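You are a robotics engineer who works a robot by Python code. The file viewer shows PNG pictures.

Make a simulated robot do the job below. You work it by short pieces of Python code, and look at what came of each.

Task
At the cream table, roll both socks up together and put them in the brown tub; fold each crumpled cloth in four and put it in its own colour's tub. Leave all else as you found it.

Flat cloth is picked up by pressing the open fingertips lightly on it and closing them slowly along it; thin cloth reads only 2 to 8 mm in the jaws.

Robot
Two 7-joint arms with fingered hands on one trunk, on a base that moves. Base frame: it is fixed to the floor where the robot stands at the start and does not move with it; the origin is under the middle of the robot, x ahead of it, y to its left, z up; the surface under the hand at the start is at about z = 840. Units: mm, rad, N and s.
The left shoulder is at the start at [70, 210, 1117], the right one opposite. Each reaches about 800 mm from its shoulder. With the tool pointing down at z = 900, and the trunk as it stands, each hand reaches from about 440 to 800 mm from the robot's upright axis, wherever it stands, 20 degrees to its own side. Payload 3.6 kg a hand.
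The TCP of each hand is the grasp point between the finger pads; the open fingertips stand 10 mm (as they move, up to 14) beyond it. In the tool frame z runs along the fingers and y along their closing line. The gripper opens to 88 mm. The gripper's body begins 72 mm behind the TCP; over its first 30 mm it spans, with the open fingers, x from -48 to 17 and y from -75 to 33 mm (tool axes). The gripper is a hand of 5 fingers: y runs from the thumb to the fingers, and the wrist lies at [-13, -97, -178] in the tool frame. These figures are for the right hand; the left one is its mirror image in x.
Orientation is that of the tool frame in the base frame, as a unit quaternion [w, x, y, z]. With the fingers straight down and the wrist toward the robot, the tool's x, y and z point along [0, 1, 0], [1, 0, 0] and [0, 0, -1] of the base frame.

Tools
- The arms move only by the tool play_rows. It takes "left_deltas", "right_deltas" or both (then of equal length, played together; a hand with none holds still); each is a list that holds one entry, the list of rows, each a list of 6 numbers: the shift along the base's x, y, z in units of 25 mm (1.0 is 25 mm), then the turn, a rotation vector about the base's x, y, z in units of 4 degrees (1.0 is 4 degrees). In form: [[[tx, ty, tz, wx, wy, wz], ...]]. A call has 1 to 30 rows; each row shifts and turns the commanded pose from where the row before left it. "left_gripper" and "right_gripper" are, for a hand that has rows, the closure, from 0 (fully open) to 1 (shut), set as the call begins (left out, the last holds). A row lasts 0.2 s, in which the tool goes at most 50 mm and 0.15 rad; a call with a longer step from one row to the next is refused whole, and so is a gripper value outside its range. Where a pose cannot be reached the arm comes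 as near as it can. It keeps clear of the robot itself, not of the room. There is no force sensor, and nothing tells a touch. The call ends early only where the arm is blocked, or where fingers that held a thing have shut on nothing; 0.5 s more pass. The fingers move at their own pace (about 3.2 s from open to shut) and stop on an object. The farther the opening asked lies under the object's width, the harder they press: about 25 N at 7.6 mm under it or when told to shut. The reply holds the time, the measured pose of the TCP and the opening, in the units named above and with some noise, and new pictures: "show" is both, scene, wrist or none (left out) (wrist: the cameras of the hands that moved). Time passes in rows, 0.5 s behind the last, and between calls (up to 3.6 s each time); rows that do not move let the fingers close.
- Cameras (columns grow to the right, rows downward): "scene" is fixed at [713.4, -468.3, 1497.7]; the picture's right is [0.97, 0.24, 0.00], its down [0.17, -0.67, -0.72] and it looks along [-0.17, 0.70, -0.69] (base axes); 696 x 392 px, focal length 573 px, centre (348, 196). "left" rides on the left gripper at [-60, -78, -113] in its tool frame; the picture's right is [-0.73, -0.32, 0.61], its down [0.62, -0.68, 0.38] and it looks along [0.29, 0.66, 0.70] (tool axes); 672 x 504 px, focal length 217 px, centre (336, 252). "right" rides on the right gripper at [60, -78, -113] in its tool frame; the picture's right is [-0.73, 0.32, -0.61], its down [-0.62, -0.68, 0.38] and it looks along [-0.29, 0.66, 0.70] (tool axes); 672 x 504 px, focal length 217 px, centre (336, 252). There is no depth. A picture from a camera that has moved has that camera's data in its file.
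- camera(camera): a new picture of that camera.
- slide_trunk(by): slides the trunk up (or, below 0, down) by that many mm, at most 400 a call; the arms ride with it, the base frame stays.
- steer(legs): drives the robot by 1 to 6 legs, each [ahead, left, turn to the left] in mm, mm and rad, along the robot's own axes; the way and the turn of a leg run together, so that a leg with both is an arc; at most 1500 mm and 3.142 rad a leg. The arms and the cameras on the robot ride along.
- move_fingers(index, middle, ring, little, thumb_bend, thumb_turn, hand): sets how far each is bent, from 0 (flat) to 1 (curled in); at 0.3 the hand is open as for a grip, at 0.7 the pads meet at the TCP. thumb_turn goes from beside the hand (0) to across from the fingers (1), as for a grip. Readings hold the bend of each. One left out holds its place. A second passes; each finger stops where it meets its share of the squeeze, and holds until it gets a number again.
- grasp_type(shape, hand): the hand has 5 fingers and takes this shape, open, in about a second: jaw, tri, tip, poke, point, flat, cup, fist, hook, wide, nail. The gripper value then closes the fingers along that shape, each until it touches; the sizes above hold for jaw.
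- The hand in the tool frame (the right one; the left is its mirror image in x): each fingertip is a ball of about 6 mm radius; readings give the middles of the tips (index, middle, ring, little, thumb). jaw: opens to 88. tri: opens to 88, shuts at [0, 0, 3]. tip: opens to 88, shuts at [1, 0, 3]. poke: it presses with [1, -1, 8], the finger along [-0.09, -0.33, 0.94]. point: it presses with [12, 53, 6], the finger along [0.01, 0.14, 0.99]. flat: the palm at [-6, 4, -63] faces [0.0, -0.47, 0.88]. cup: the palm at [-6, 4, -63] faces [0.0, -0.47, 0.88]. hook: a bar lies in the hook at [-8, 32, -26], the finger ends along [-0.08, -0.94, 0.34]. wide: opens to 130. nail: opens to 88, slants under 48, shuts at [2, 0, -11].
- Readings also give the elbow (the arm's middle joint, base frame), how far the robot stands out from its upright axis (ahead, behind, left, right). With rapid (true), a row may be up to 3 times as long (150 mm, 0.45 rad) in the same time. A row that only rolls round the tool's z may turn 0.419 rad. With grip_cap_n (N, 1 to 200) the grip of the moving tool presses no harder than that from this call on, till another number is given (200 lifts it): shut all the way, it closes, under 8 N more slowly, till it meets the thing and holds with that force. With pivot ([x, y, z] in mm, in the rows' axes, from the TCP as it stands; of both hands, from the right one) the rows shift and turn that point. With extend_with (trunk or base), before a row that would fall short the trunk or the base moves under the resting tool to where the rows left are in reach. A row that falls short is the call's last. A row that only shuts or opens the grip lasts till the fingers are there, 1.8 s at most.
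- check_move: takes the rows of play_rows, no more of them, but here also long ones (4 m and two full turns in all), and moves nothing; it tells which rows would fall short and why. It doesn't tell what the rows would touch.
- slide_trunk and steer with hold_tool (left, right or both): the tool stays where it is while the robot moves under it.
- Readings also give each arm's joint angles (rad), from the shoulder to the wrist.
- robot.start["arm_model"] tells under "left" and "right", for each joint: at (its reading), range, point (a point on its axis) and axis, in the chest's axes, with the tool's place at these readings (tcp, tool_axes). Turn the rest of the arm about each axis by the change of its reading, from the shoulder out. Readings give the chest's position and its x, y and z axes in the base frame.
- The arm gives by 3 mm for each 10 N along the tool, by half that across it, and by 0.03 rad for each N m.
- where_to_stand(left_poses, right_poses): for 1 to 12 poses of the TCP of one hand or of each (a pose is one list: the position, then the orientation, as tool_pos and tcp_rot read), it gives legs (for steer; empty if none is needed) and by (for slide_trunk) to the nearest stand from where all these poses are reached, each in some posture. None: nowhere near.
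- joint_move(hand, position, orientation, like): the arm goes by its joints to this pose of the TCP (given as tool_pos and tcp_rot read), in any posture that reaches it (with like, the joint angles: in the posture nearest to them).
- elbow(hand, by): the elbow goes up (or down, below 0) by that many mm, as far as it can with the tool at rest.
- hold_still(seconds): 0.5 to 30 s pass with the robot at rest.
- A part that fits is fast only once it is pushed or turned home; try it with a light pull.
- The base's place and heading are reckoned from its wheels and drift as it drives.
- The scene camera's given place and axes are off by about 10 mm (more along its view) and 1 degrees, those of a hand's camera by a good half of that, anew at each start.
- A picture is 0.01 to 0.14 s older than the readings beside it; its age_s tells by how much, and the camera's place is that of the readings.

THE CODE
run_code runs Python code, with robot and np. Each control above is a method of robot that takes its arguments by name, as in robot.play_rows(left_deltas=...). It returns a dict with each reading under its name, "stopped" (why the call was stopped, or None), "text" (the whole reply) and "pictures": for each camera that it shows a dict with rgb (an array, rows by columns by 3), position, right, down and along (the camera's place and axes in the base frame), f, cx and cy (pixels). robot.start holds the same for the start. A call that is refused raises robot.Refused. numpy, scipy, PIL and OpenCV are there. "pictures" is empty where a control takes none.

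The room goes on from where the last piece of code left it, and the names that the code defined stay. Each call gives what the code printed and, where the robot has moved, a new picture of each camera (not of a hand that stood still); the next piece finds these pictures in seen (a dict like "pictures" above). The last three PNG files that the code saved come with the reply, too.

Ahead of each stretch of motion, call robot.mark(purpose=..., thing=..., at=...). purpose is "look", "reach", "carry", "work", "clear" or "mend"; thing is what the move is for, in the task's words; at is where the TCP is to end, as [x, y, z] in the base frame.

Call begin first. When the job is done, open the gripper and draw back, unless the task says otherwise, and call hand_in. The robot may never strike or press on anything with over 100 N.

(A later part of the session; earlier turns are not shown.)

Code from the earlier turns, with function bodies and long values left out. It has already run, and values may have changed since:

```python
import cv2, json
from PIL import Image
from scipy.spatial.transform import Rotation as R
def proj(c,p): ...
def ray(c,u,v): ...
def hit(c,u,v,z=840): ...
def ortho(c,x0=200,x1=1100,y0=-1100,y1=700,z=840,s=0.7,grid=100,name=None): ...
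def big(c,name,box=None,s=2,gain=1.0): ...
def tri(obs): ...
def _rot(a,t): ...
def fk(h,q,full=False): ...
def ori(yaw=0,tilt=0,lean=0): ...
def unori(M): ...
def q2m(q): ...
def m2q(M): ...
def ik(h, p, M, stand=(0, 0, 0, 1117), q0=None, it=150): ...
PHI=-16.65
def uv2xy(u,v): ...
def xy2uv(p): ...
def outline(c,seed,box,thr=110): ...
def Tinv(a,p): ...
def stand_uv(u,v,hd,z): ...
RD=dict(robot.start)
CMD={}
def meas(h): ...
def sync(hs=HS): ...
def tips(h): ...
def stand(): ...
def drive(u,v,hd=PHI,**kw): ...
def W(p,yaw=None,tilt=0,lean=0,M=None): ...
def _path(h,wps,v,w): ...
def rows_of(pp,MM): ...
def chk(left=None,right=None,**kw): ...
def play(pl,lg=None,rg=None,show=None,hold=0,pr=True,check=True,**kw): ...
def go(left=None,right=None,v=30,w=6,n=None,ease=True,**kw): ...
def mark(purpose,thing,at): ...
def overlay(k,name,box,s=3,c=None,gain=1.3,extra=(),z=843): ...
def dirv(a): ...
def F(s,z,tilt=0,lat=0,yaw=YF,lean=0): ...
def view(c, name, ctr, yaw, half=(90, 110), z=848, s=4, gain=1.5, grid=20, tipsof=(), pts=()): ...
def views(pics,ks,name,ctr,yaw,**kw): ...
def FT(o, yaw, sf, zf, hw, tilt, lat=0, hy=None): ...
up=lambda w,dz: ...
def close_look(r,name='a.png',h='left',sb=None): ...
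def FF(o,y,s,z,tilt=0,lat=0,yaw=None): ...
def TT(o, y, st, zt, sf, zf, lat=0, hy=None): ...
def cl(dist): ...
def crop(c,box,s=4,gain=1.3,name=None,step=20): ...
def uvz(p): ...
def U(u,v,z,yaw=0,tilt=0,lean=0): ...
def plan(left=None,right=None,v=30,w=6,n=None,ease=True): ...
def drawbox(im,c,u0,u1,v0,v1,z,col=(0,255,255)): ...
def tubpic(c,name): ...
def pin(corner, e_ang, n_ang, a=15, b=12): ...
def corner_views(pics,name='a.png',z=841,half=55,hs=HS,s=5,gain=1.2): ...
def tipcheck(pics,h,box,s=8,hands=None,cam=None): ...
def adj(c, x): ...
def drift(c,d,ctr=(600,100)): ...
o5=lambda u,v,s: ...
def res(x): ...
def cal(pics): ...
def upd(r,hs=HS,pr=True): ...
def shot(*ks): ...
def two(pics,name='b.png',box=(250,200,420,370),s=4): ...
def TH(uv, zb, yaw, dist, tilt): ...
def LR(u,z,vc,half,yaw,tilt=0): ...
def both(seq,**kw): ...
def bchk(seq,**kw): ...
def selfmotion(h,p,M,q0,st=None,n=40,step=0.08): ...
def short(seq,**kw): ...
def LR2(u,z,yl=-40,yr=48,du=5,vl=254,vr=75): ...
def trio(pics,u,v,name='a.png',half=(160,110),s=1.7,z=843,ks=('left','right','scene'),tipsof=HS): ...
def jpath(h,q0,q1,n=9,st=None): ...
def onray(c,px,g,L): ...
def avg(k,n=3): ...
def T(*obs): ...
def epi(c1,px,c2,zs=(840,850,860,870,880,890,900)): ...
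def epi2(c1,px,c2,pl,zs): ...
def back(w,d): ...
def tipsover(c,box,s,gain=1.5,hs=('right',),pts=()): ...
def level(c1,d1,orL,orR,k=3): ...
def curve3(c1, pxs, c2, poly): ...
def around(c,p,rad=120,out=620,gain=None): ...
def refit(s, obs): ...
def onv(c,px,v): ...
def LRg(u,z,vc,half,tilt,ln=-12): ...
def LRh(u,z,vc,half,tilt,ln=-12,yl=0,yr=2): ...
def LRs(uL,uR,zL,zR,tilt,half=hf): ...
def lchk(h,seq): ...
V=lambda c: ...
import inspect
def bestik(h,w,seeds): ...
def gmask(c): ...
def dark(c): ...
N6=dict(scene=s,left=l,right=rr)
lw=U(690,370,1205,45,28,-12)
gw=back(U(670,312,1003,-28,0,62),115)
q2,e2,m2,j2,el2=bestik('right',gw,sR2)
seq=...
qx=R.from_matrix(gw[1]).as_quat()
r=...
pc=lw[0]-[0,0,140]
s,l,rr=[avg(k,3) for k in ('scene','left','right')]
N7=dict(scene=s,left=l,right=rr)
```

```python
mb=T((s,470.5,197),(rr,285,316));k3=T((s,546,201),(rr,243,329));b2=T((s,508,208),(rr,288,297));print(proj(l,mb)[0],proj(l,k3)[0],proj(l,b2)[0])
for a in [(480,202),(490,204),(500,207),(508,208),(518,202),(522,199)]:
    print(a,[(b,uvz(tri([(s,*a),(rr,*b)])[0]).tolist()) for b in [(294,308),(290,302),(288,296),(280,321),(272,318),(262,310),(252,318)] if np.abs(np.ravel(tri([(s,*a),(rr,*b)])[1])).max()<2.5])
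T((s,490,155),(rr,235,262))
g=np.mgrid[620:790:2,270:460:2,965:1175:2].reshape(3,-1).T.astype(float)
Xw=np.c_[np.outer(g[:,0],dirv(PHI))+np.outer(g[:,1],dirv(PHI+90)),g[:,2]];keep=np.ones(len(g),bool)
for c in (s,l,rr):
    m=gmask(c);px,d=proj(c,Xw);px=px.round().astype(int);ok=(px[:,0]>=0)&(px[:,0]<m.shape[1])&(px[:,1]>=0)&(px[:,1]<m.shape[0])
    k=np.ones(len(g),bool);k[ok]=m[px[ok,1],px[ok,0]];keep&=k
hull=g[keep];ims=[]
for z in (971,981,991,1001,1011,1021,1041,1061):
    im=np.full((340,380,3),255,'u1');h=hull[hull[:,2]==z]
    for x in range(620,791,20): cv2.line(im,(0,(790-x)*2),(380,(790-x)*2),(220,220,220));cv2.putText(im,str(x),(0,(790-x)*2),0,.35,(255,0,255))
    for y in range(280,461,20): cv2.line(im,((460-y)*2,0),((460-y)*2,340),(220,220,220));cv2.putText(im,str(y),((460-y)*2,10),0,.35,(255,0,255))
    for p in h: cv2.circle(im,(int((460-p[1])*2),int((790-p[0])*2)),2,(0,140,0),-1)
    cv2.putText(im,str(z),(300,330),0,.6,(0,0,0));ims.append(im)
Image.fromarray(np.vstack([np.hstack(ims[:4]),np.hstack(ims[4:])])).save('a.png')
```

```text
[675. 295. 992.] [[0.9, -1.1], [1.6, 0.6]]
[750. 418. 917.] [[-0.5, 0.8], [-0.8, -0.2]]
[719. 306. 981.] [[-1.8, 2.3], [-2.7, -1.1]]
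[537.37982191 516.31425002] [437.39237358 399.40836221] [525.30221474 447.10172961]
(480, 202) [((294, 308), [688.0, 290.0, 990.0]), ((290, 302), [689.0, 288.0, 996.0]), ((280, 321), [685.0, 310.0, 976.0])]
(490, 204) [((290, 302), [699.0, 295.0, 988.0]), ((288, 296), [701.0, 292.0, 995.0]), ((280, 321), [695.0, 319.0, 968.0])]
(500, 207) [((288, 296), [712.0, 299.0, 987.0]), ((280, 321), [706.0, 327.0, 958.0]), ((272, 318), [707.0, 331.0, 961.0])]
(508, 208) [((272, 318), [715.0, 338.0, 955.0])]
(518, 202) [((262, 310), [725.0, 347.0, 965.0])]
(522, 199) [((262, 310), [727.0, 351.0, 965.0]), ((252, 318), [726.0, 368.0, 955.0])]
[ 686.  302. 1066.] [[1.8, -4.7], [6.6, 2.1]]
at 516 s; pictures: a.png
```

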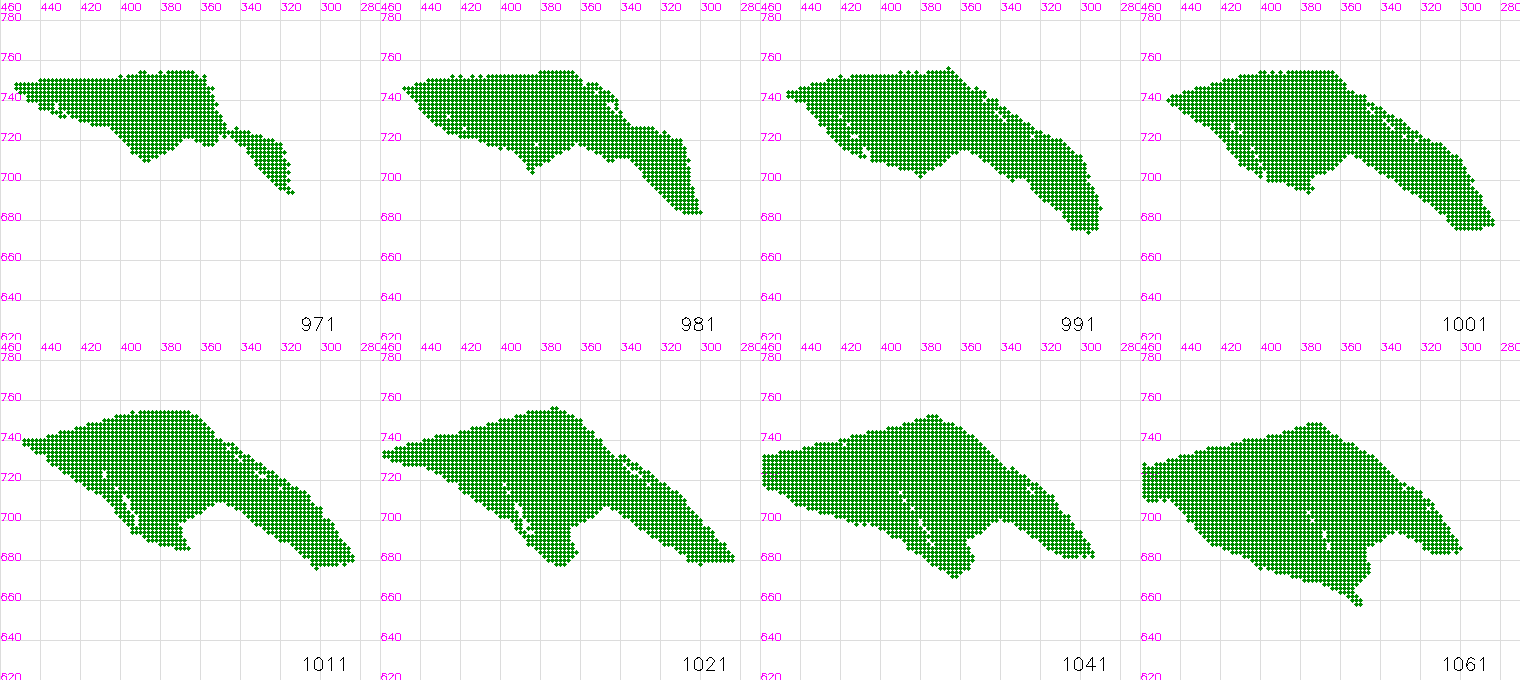

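```python
s6,l6,r6=[N6[k] for k in ('scene','left','right')]
k=T((s6,469.5,176),(r6,219,221.5));print('left px then',proj(l6,k)[0])
k=T((s6,414.5,121),(r6,118,212));print(proj(l6,k)[0])
for b in [(243,329),(228,327),(222,322),(200,322),(192,312),(178,306),(128,305),(262,310)]:
    for a in [(437,437),(424,442),(436,422),(445,423),(458,420),(422,481),(427,461),(400,478)]:
        p,e=tri([(rr,*b),(l,*a)])
        if np.abs(np.ravel(e)).max()<3.5: print(b,a,uvz(p),e,'scene',proj(s,p)[0].round(),'d',np.linalg.norm(p-CMD['left'][0]).round())
for z in (930,945,960,975): p=hit(s,546,201,z);print(uvz(p),proj(rr,p)[0].round(),proj(l,p)[0].round(),np.linalg.norm(p-CMD['left'][0]).round(),np.linalg.norm(p-mb).round())
```

```text
[653. 346. 977.] [[-0.2, 0.2], [0.0, -0.2]]
left px then [441.01225824 375.07023164]
[ 549.  389. 1002.] [[0.9, -0.8], [-0.1, 1.4]]
[494.44350117 492.96069988]
(243, 329) (445, 423) [717. 386. 952.] [[-0.4, 0.3], [0.5, -0.1]] scene [521. 189.] d 255.0
(228, 327) (437, 437) [691. 373. 991.] [[-0.8, 0.5], [0.9, -0.1]] scene [505. 166.] d 214.0
(228, 327) (436, 422) [706. 386. 976.] [[0.9, -0.6], [-1.0, 0.2]] scene [517. 173.] d 230.0
(222, 322) (437, 437) [ 687.  368. 1005.] [[0.2, -0.1], [-0.2, 0.0]] scene [503. 159.] d 200.0
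(222, 322) (436, 422) [701. 380. 993.] [[1.8, -1.2], [-2.0, 0.4]] scene [514. 165.] d 212.0
(200, 322) (424, 442) [ 673.  368. 1030.] [[1.7, -1.1], [-1.8, 0.4]] scene [496. 141.] d 176.0
(200, 322) (427, 461) [ 660.  356. 1040.] [[0.4, -0.3], [-0.5, 0.1]] scene [485. 137.] d 168.0
(192, 312) (424, 442) [ 669.  360. 1048.] [[2.3, -1.4], [-2.4, 0.5]] scene [494. 132.] d 159.0
(192, 312) (427, 461) [ 658.  349. 1056.] [[1.1, -0.6], [-1.1, 0.2]] scene [483. 129.] d 154.0
(178, 306) (422, 481) [ 645.  339. 1076.] [[-0.2, 0.1], [0.2, -0.0]] scene [473. 117.] d 140.0
[752. 405. 930.] [245. 321.] [443. 397.] 284.0 148.0
[753. 388. 945.] [249. 311.] [452. 395.] 268.0 131.0
[755. 371. 960.] [253. 301.] [463. 393.] 253.0 115.0
[757. 354. 975.] [258. 290.] [474. 390.] 239.0 103.0
at 516 s; pictures: none, as the robot has not moved
```

```python
g=U(690,305,1001,-36,0,66);pre=back(g,48)
chk(right=[pre,g],v=20)
mark('reach','green cloth',g[0])
r=go(right=[pre,g],v=20,rg=cl(50),hold=2)
N8=shot('scene','left','right')
pc=g[0]
Image.fromarray(np.hstack([around(N8[k],pc,70,560,gain=gn) for k,gn in (('scene',1.2),('left',2.0),('right',1.5))])).save('a.png')
```

```text
8 rows: every row is in reach
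right fingertips at the last pose, as now bent (base frame): [[766.0, 80.0, 1005.0], [762.0, 76.0, 992.0], [755.0, 71.0, 980.0], [745.0, 61.0, 974.0], [735.0, 115.0, 1001.0]]
t=517.6 right p=[ 747.8   95.3 1001.3] err=[-0.7  0.8  0.3] ori=[-52.6  -0.2  65.9] w=37.3 tipz=[998.3 986.2 973.6 967.3 994.9]
at 518 s; pictures: scene, right, a.png
```

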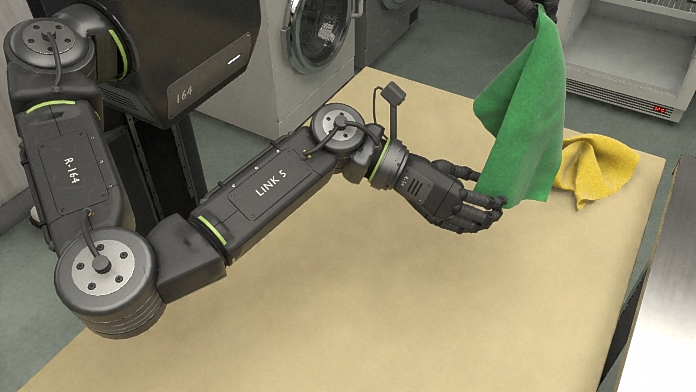

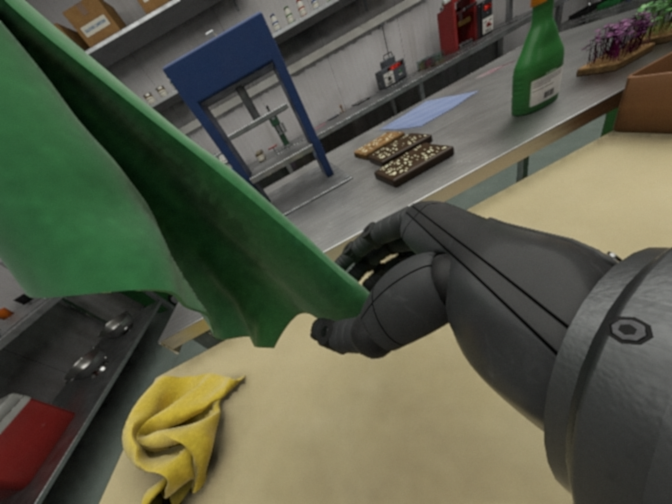

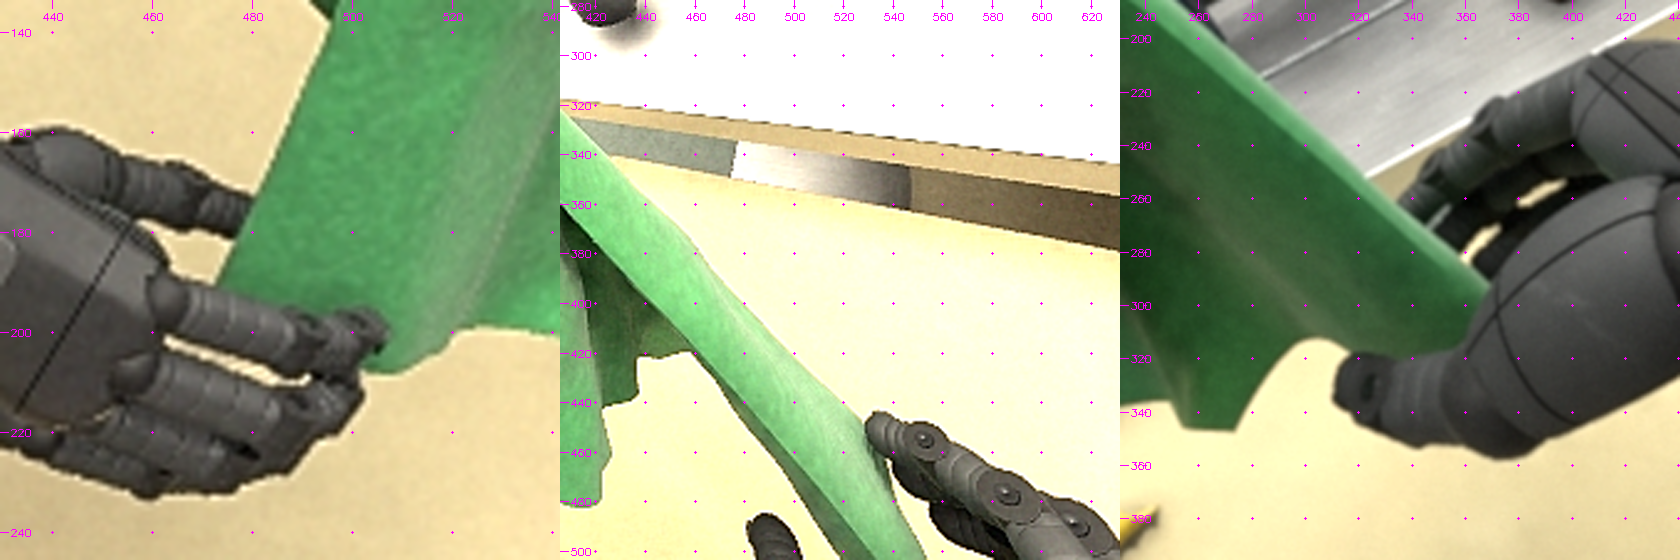

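```python
r=go(right=[g],n=1,hold=6,rg=1,grip_cap_n=25)
print(RD['right_fingertips'],np.linalg.norm(CMD['left'][0]-CMD['right'][0]))
N9=shot('scene','right')
Image.fromarray(np.hstack([around(N9[k],pc,70,560,gain=gn) for k,gn in (('scene',1.2),('right',1.5))])).save('a.png')
seq=level((580,310,1030),216,(-8,15,0),(8,15,0))
for a,b in seq: print(uvz(a[0]),uvz(b[0]))
print(short(seq,v=26,w=5))
```

```text
t=521.0 right p=[ 748.3   95.1 1001.6] err=[-0.2  0.6  0.6] ori=[-52.6  -0.2  65.9] w=0.0 tipz=[999.5 985.2 973.8 966.9 993.7]
[[5.7, 1.6, 3.1], [-9.8, 1.0, 3.5], [-23.6, -2.0, 0.7], [-36.0, 0.8, -10.3], [-0.8, -5.4, 2.9]] 213.522502498992
[ 654.  395. 1159.] [653. 261. 998.]
[ 617.  416. 1095.] [ 617.  222. 1014.]
[ 580.  418. 1030.] [ 580.  202. 1030.]
(17, ['every row is in reach'])
at 522 s; pictures: scene, right, a.png
```

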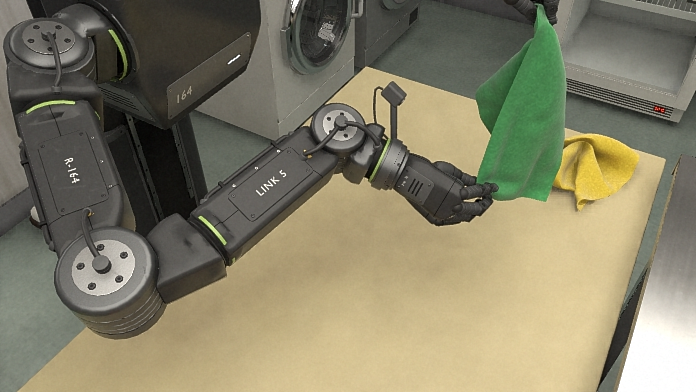

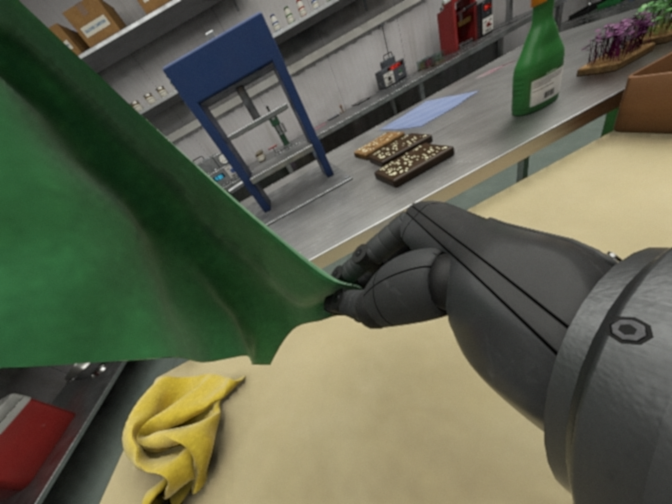

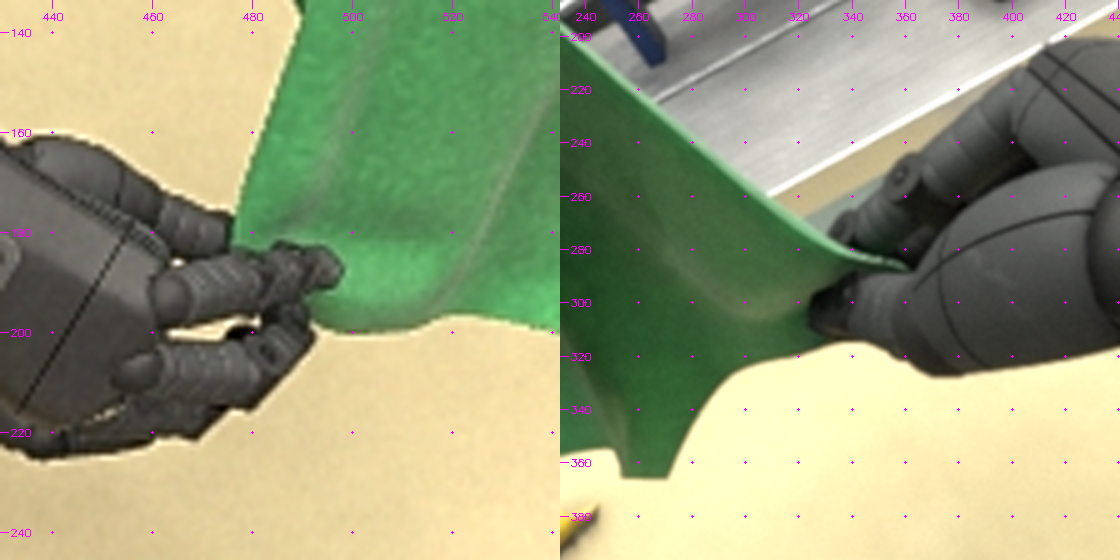

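```python
seq=level((560,310,1010),214,(-8,15,0),(8,15,0))
mark('work','green cloth',seq[-1][1][0])
r=both(seq,v=26,w=5,hold=3)
N10=shot('scene','left','right')
pc=U(560,310,950)[0]
Image.fromarray(np.hstack([around(N10[k],pc,150,560,gain=gn) for k,gn in (('scene',1.2),('left',2.0),('right',1.5))])).save('a.png')
print(np.round(RD['right_joint angles'],2),np.round(RD['left_joint angles'],2))
```

```text
t=525.6 left p=[ 656.2  240.5 1010. ] err=[0.2 1.4 0. ] ori=[-24.5  14.9  -0.2] w=0.0 tipz=[1001.5  999.6 1003.6 1014.7 1001. ]
t=525.6 right p=[ 594.    34.7 1010.9] err=[-0.7  0.7  0.9] ori=[-9.2 14.7  0.1] w=0.0 tipz=[1002.3 1001.7 1003.7 1015.  1000.9]
[ 2.    0.91 -1.86  2.45  0.87 -1.31  1.57] [ 2.35  0.69 -2.22  2.41  0.88 -1.08  1.81]
at 526 s; pictures: scene, right, left, a.png
```

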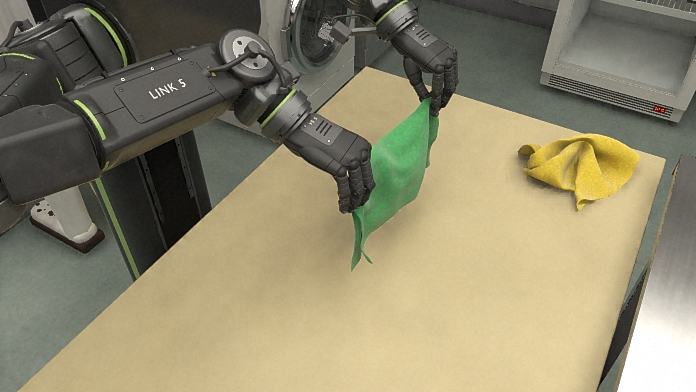

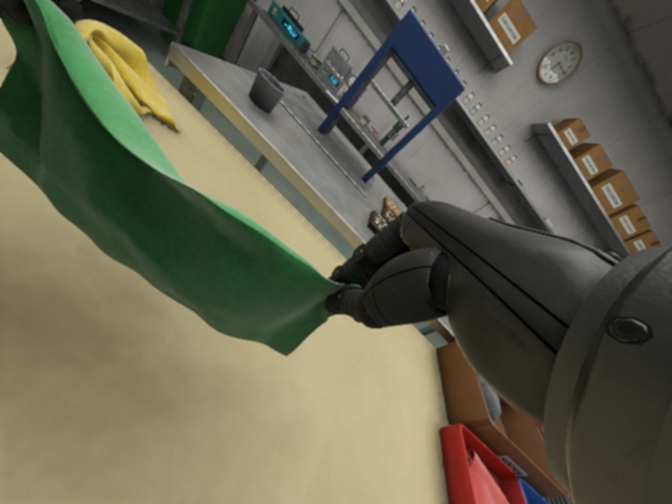

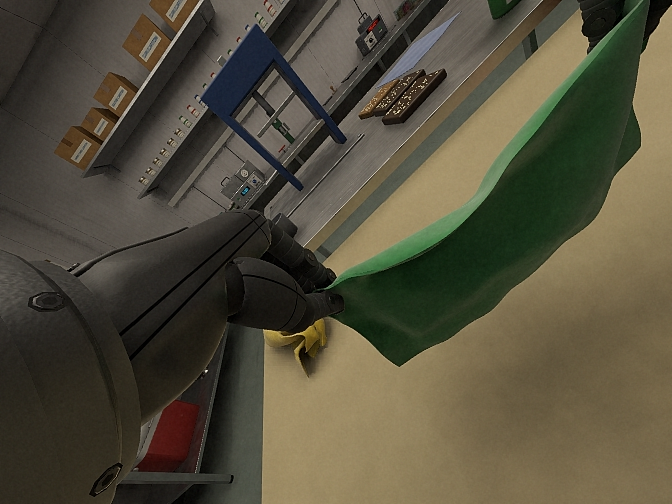

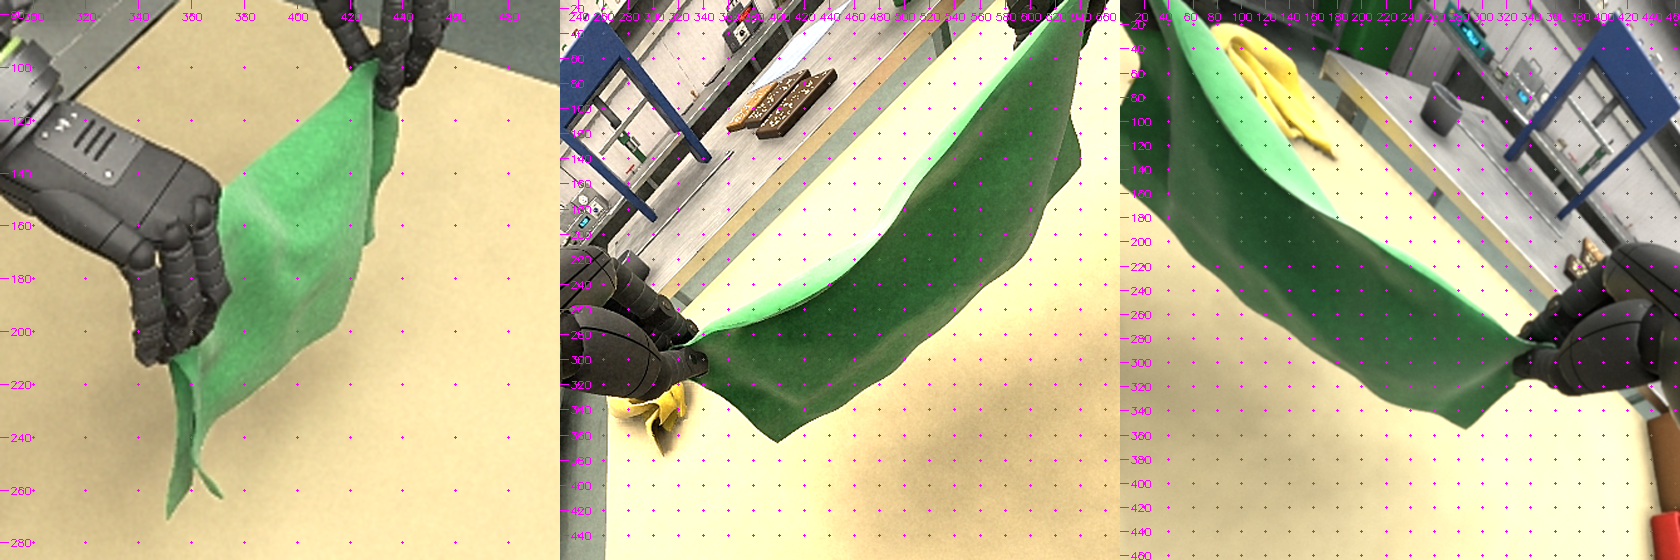

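```python
s,l,rr=[avg(k,3) for k in ('scene','left','right')];N10=dict(scene=s,left=l,right=rr)
Image.fromarray(np.hstack([crop(s,(335,180,415,285),s=8,gain=1.3,step=10),crop(s,(385,85,465,190),s=8,gain=1.3,step=10)])).save('a.png')
Image.fromarray(np.hstack([crop(l,(320,250,520,380),s=4,gain=2.8,step=20),crop(rr,(160,250,360,380),s=4,gain=2.4,step=20)])).save('b.png')
Image.fromarray(np.hstack([crop(l,(532,0,672,280),s=3,gain=2.8,step=20),crop(rr,(0,0,140,280),s=3,gain=2.4,step=20)])).save('c.png')
```

```text
at 526 s; pictures: a.png, b.png, c.png
```

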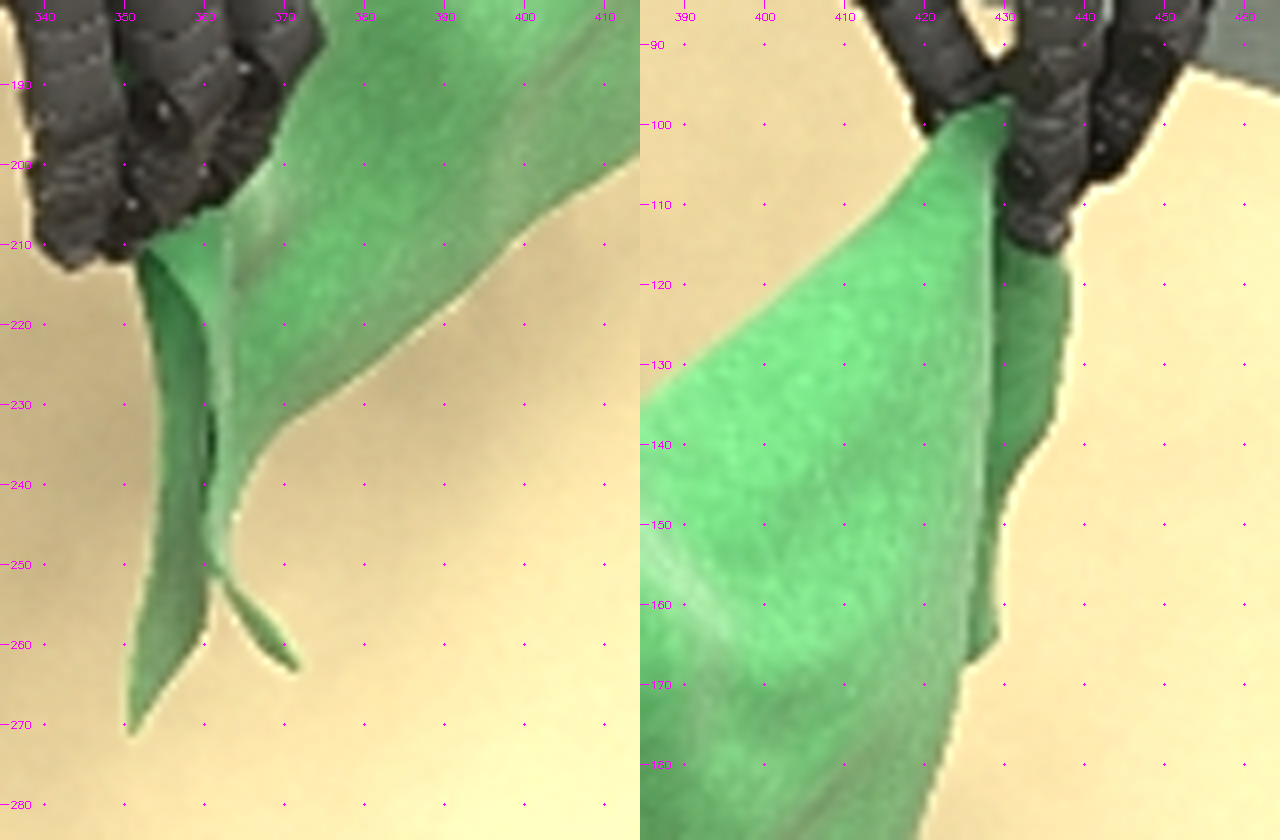

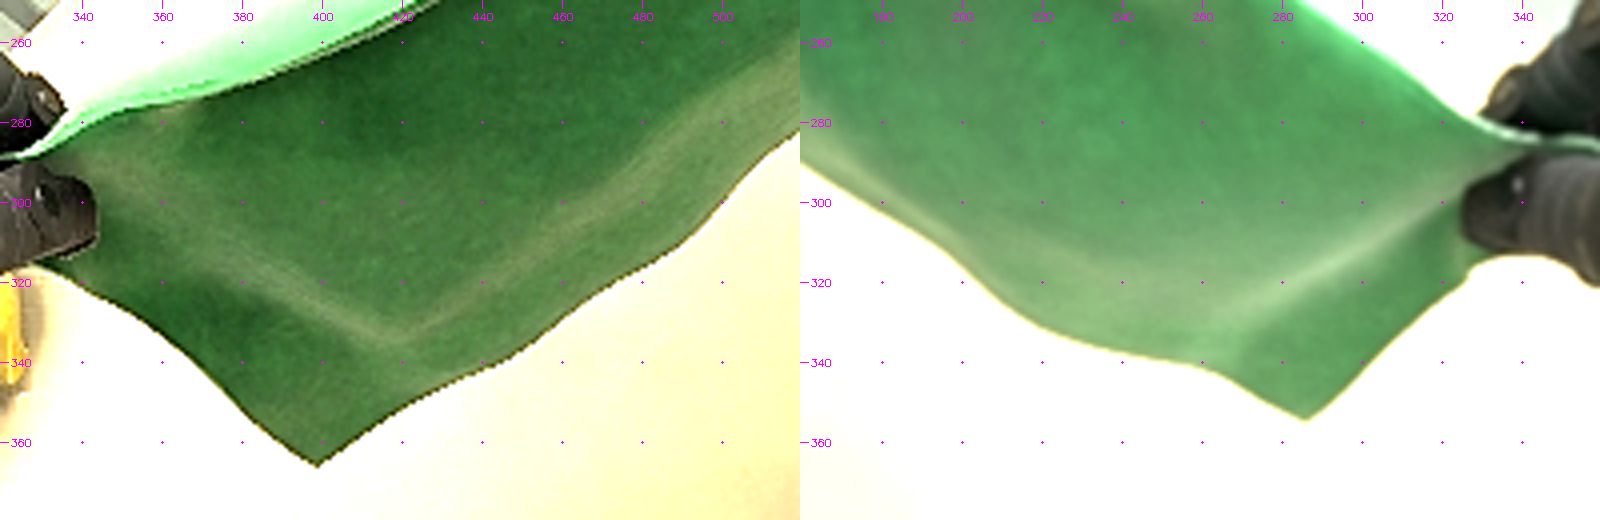

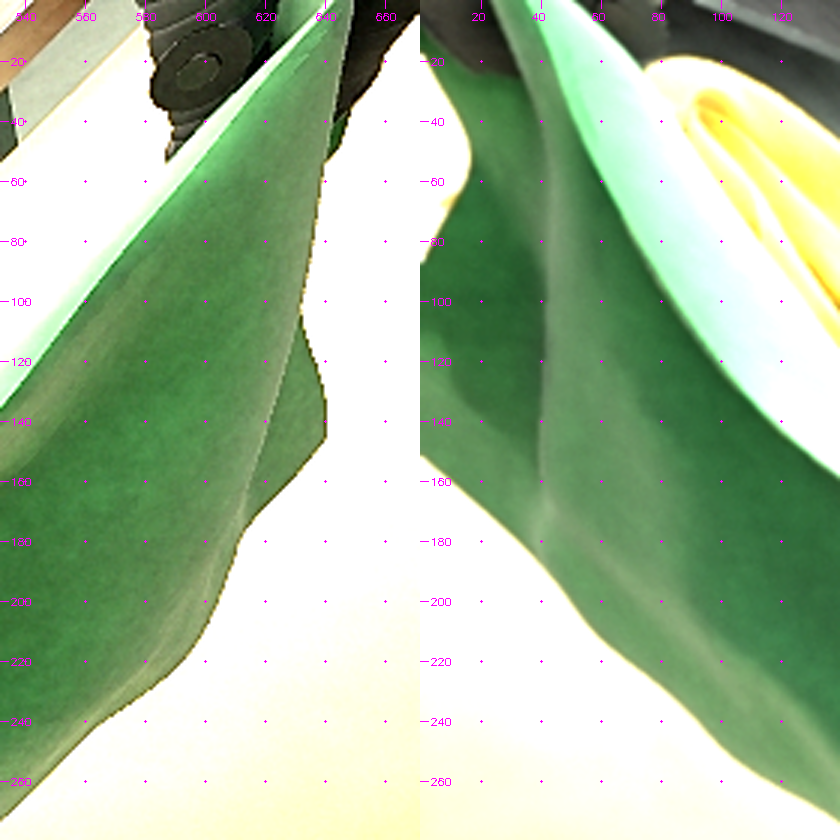

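```python
kn=T((s,351,271),(rr,286,354),(l,640,145));kl=T((s,429,164),(l,399,366))
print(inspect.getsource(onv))
for vv in (175,185,195):
    print(vv,[uvz(onv(s,*a,vv)).tolist() for a in [(352,211),(360,222),(361,238),(361,249),(366,257),(371.5,263)]])
for a,b,c in [((400,208),(510,292),(130,265)),((415,198),(470,320),(70,222)),((380,226),(560,245),(215,325))]:
    T((s,*a),(l,*b));
```

```text
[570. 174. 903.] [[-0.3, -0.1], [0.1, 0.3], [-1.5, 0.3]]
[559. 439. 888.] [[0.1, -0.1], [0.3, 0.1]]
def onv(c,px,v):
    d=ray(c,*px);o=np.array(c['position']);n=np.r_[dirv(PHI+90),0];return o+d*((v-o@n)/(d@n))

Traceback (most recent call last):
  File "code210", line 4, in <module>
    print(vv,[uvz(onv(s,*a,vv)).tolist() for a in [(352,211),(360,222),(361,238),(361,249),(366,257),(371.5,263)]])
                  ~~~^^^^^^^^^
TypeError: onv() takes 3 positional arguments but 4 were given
at 526 s; pictures: none, as the robot has not moved
```

```python
for vv in (172,182,192):
    print(vv,[uvz(onv(s,a,vv)).tolist() for a in [(352,211),(360,222),(361,238),(361,249),(366,257),(371.5,263)]])
```

```text
172 [[573.0, 172.0, 1018.0], [584.0, 172.0, 1005.0], [586.0, 172.0, 978.0], [586.0, 172.0, 958.0], [593.0, 172.0, 947.0], [601.0, 172.0, 941.0]]
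182 [[567.0, 182.0, 1006.0], [578.0, 182.0, 993.0], [580.0, 182.0, 965.0], [580.0, 182.0, 945.0], [588.0, 182.0, 934.0], [596.0, 182.0, 927.0]]
192 [[561.0, 192.0, 994.0], [572.0, 192.0, 981.0], [574.0, 192.0, 953.0], [575.0, 192.0, 932.0], [583.0, 192.0, 920.0], [591.0, 192.0, 913.0]]
at 526 s; pictures: none, as the robot has not moved
```

```python
seq=[LR(552,970,306,108,8,10),LR(600,946,314,108,8,10),LR(650,926,320,108,8,10)]
rest=[LR(700,886,320,108,8,12),LR(730,861,320,108,8,14)]
print(short(seq+rest,v=22))
lchk('right',[x[1] for x in seq+rest]+[U(730,212,930,8,10),U(680,320,900,90),U(680,320,848,90),U(680,320,975,90)])
```

```text
(13, ['every row is in reach'])
['every row is in reach']
at 526 s; pictures: scene
```

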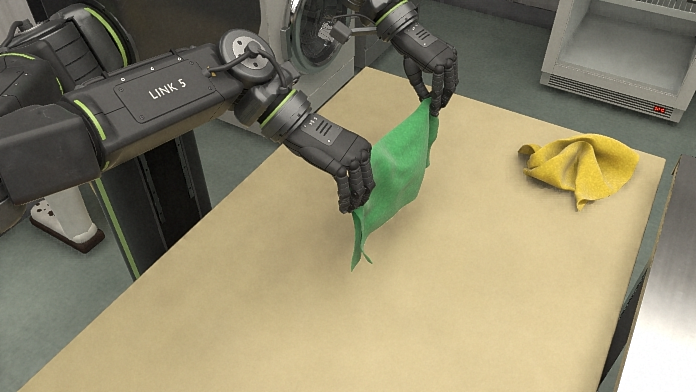

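```python
mark('work','green cloth',rest[-1][1][0])
r=both(seq,v=18,hold=1)
N11=shot('scene','left','right')
crop(N11['scene'],(340,110,540,330),s=4.5,gain=1.25,name='a.png')
Image.fromarray(np.hstack([crop(N11['left'],(300,150,672,480),s=2,gain=2.2,step=1000),crop(N11['right'],(0,150,372,480),s=2,gain=1.6,step=1000)])).save('b.png')
```

```text
t=528.3 left p=[745.5 224.6 925.6] err=[ 0.1  0.8 -0.4] ori=[-24.6  10.3   0.1] w=0.0 tipz=[916.5 915.3 919.4 930.6 916.8]
t=528.3 right p=[683.   17.6 926.8] err=[-0.5  0.7  0.8] ori=[-8.7  9.7  0.2] w=0.0 tipz=[918.  917.5 919.7 931.  917.2]
at 528 s; pictures: scene, right, left, a.png, b.png
```

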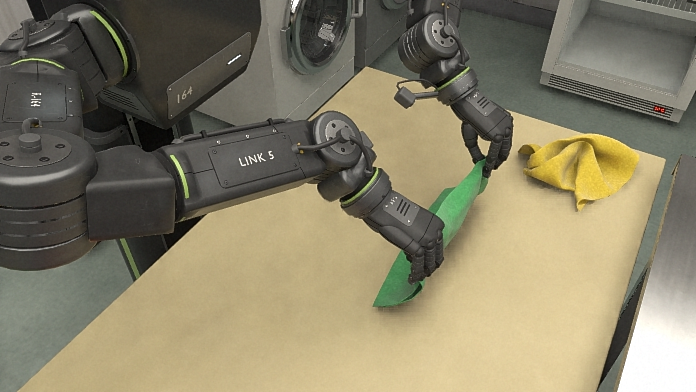

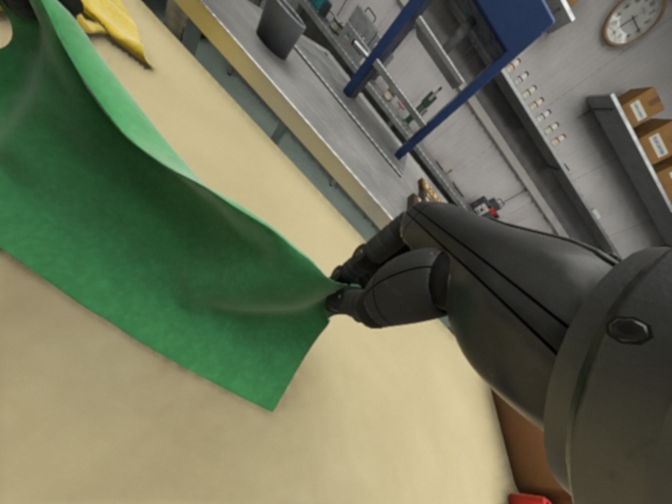

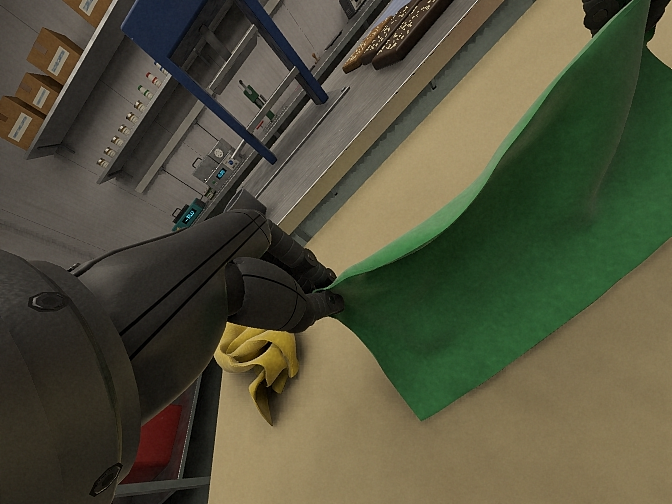

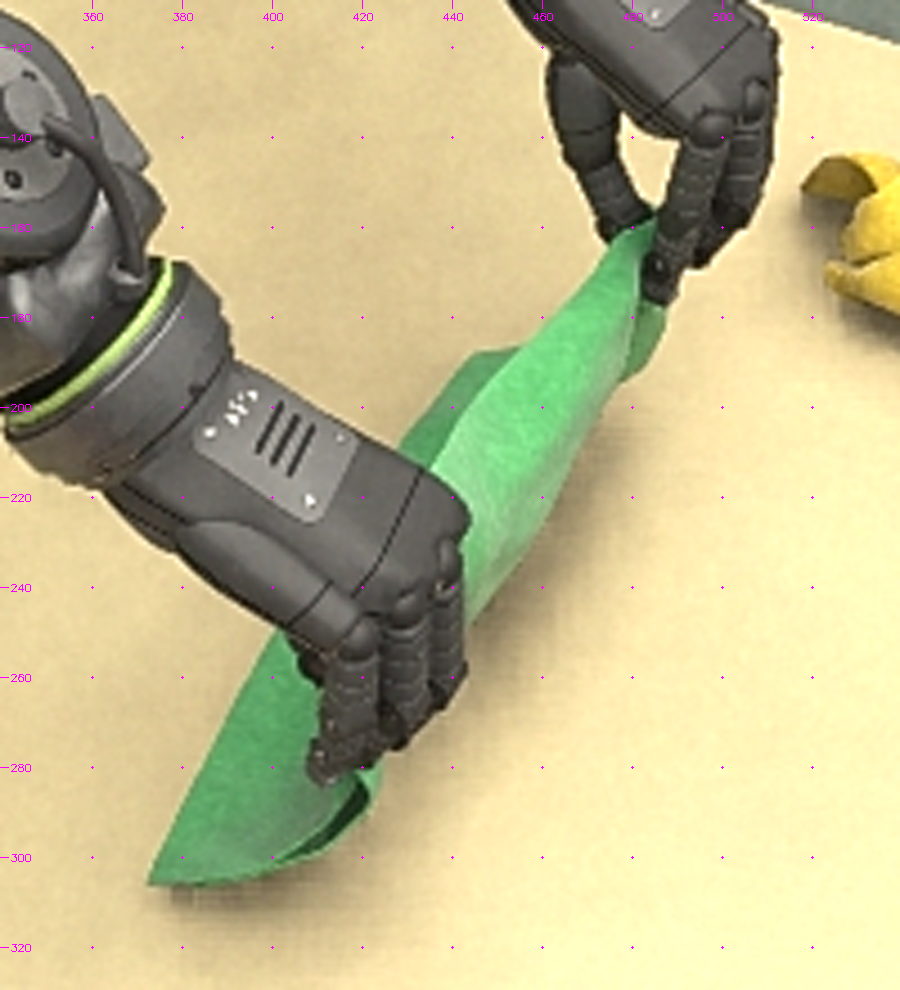

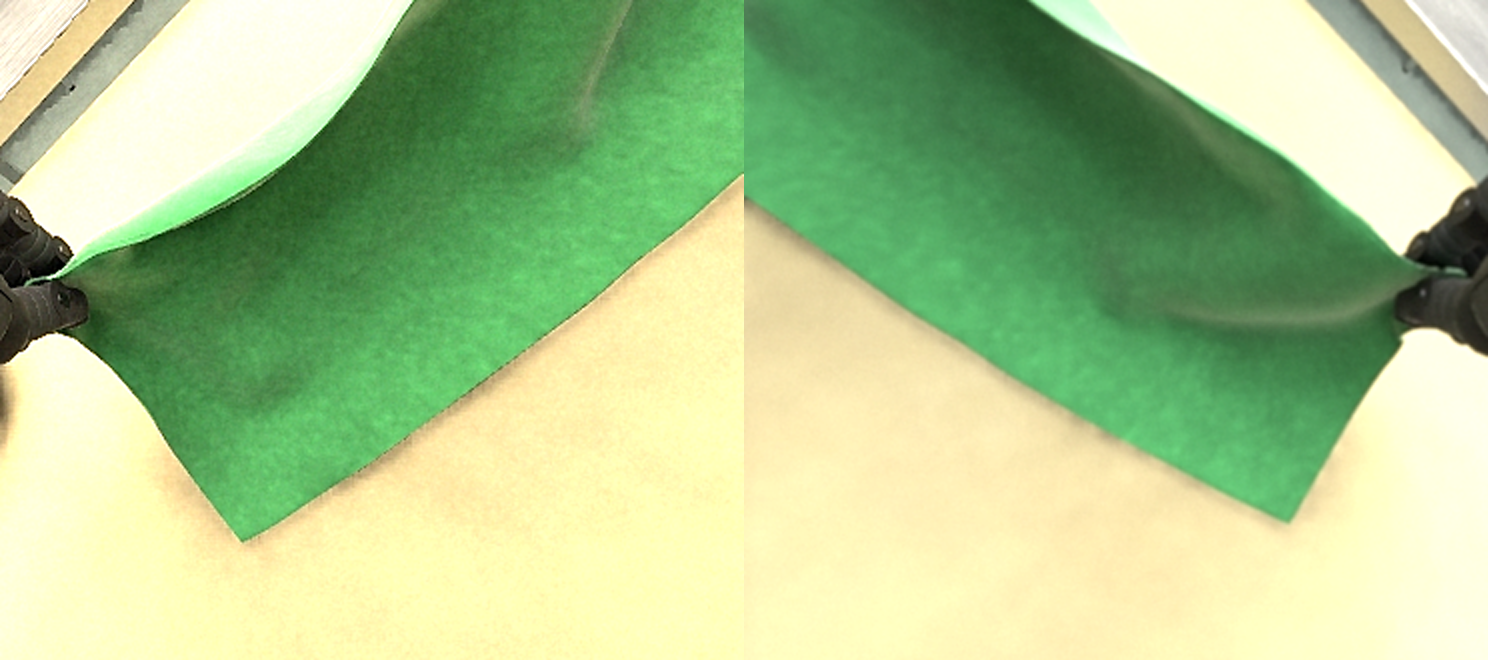

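```python
rest=[LR(690,890,320,109,8,-2),LR(716,864,320,110,8,-14)]
print(short(rest,v=16,w=4))
```

```text
(8, ['every row is in reach'])
at 528 s; pictures: scene
```

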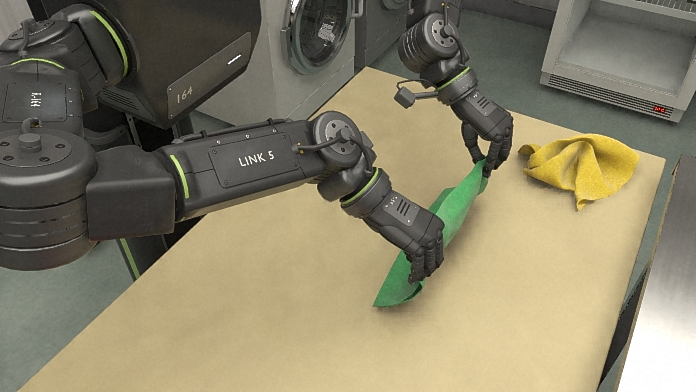

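```python
r=both(rest,v=16,w=4,hold=1)
N12=shot('scene','left','right')
crop(N12['scene'],(360,130,560,350),s=4.5,gain=1.25,name='a.png')
Image.fromarray(np.hstack([crop(N12['left'],(300,100,672,480),s=2,gain=2.0,step=1000),crop(N12['right'],(0,100,372,480),s=2,gain=1.5,step=1000)])).save('b.png')
```

```text
t=530.4 left p=[809.5 207.6 863.5] err=[ 0.3  0.8 -0.5] ori=[-24.3 -13.9   0.1] w=0.0 tipz=[851.9 854.1 857.9 868.  856.3]
t=530.4 right p=[746.1  -3.  864.2] err=[-0.1  1.   0.2] ori=[ -8.9 -14.1  -0. ] w=0.0 tipz=[852.6 854.6 858.  868.  857.4]
at 530 s; pictures: scene, right, left, a.png, b.png
```

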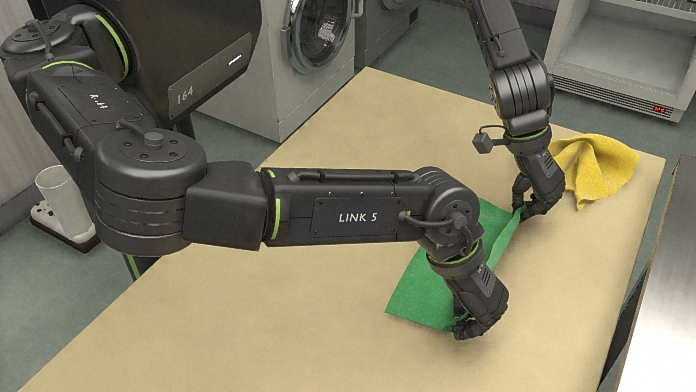

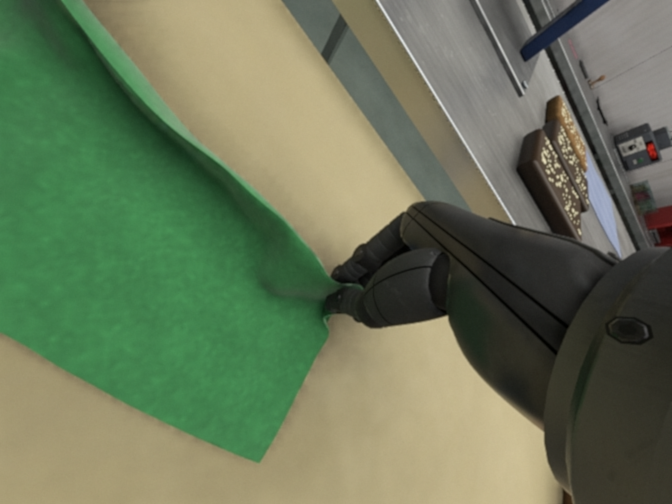

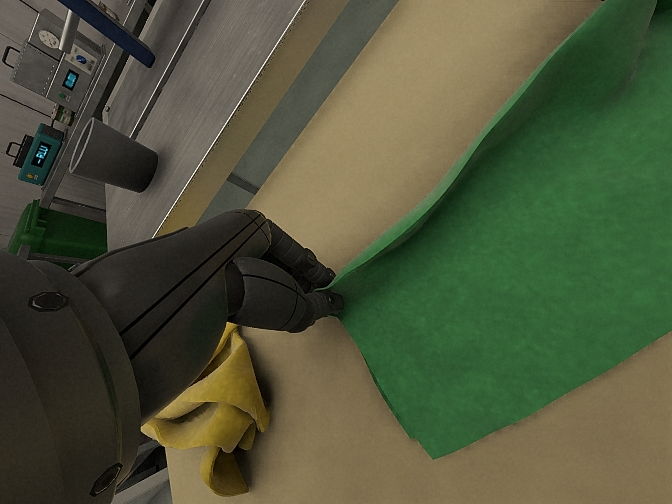

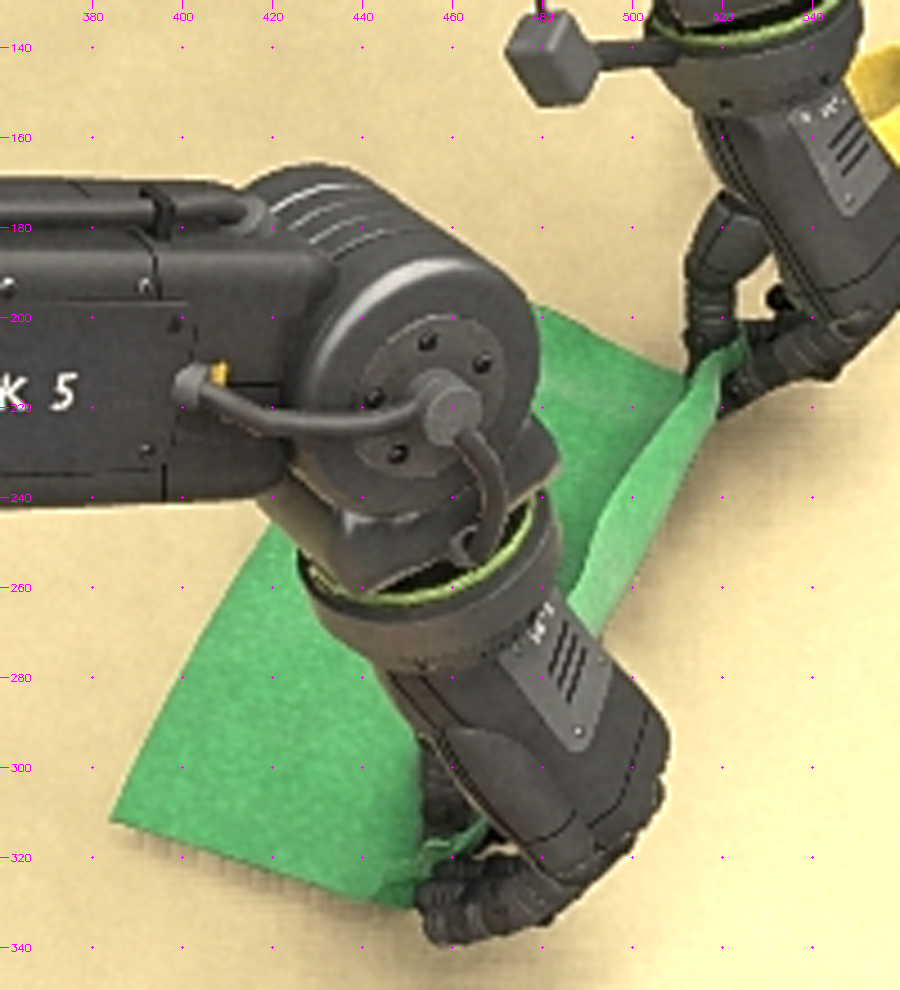

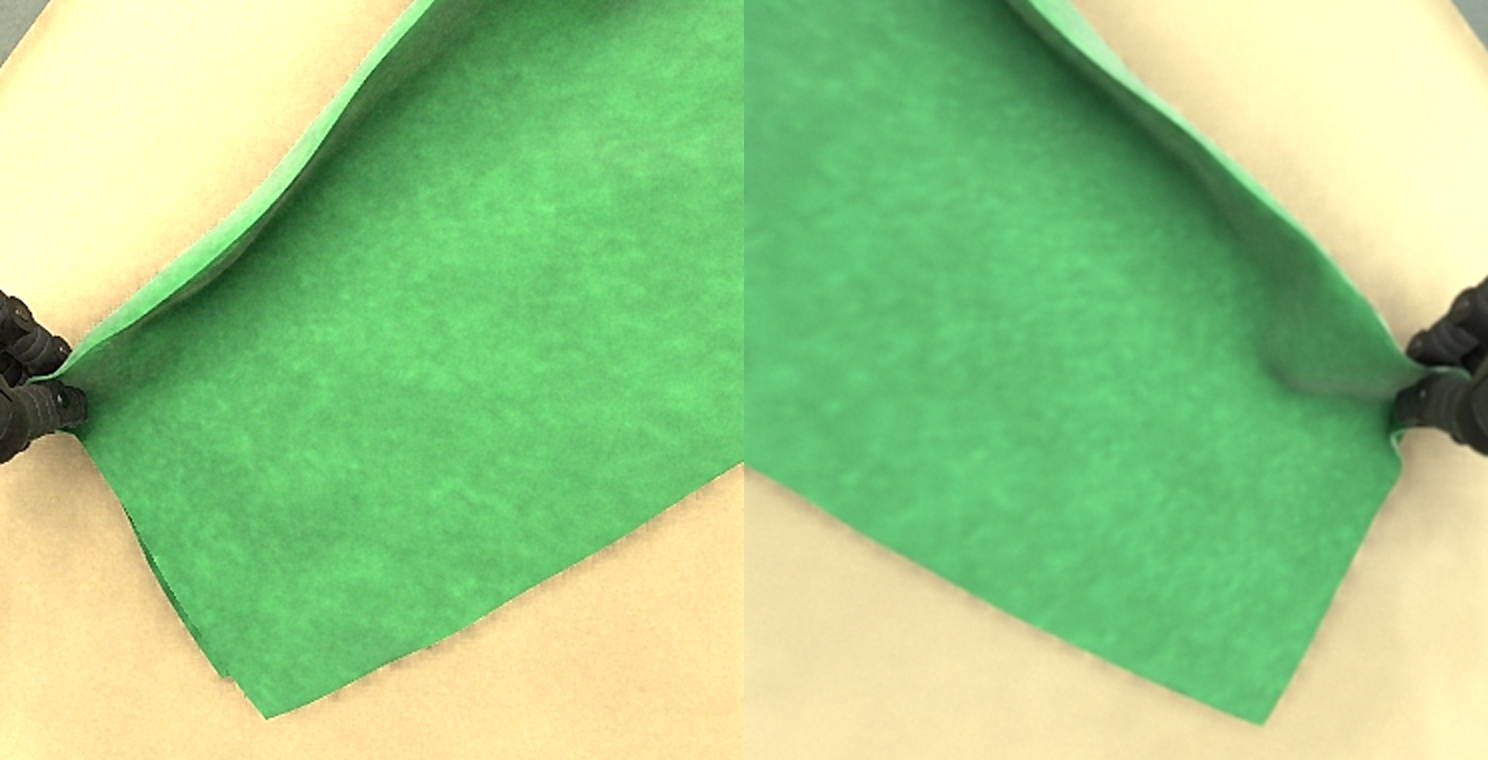

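```python
print(RD['time'],uvz(CMD['left'][0]),uvz(CMD['right'][0]),RD['left_width'],RD['right_width'])
for nm,c,px in (('top L',N12['left'],(434,459)),('low L',N12['left'],(410,438)),('top R',N12['right'],(260,462))):
    print(nm,uvz(hit(c,*px,845)))
print(uvz(hit(N12['scene'],384,312,845)))
```

```text
530.4 [716. 430. 864.] [716. 210. 864.] 0.0 0.0
top L [615. 443. 845.]
low L [627. 448. 845.]
top R [621. 180. 845.]
[621. 177. 845.]
at 530 s; pictures: none, as the robot has not moved
```

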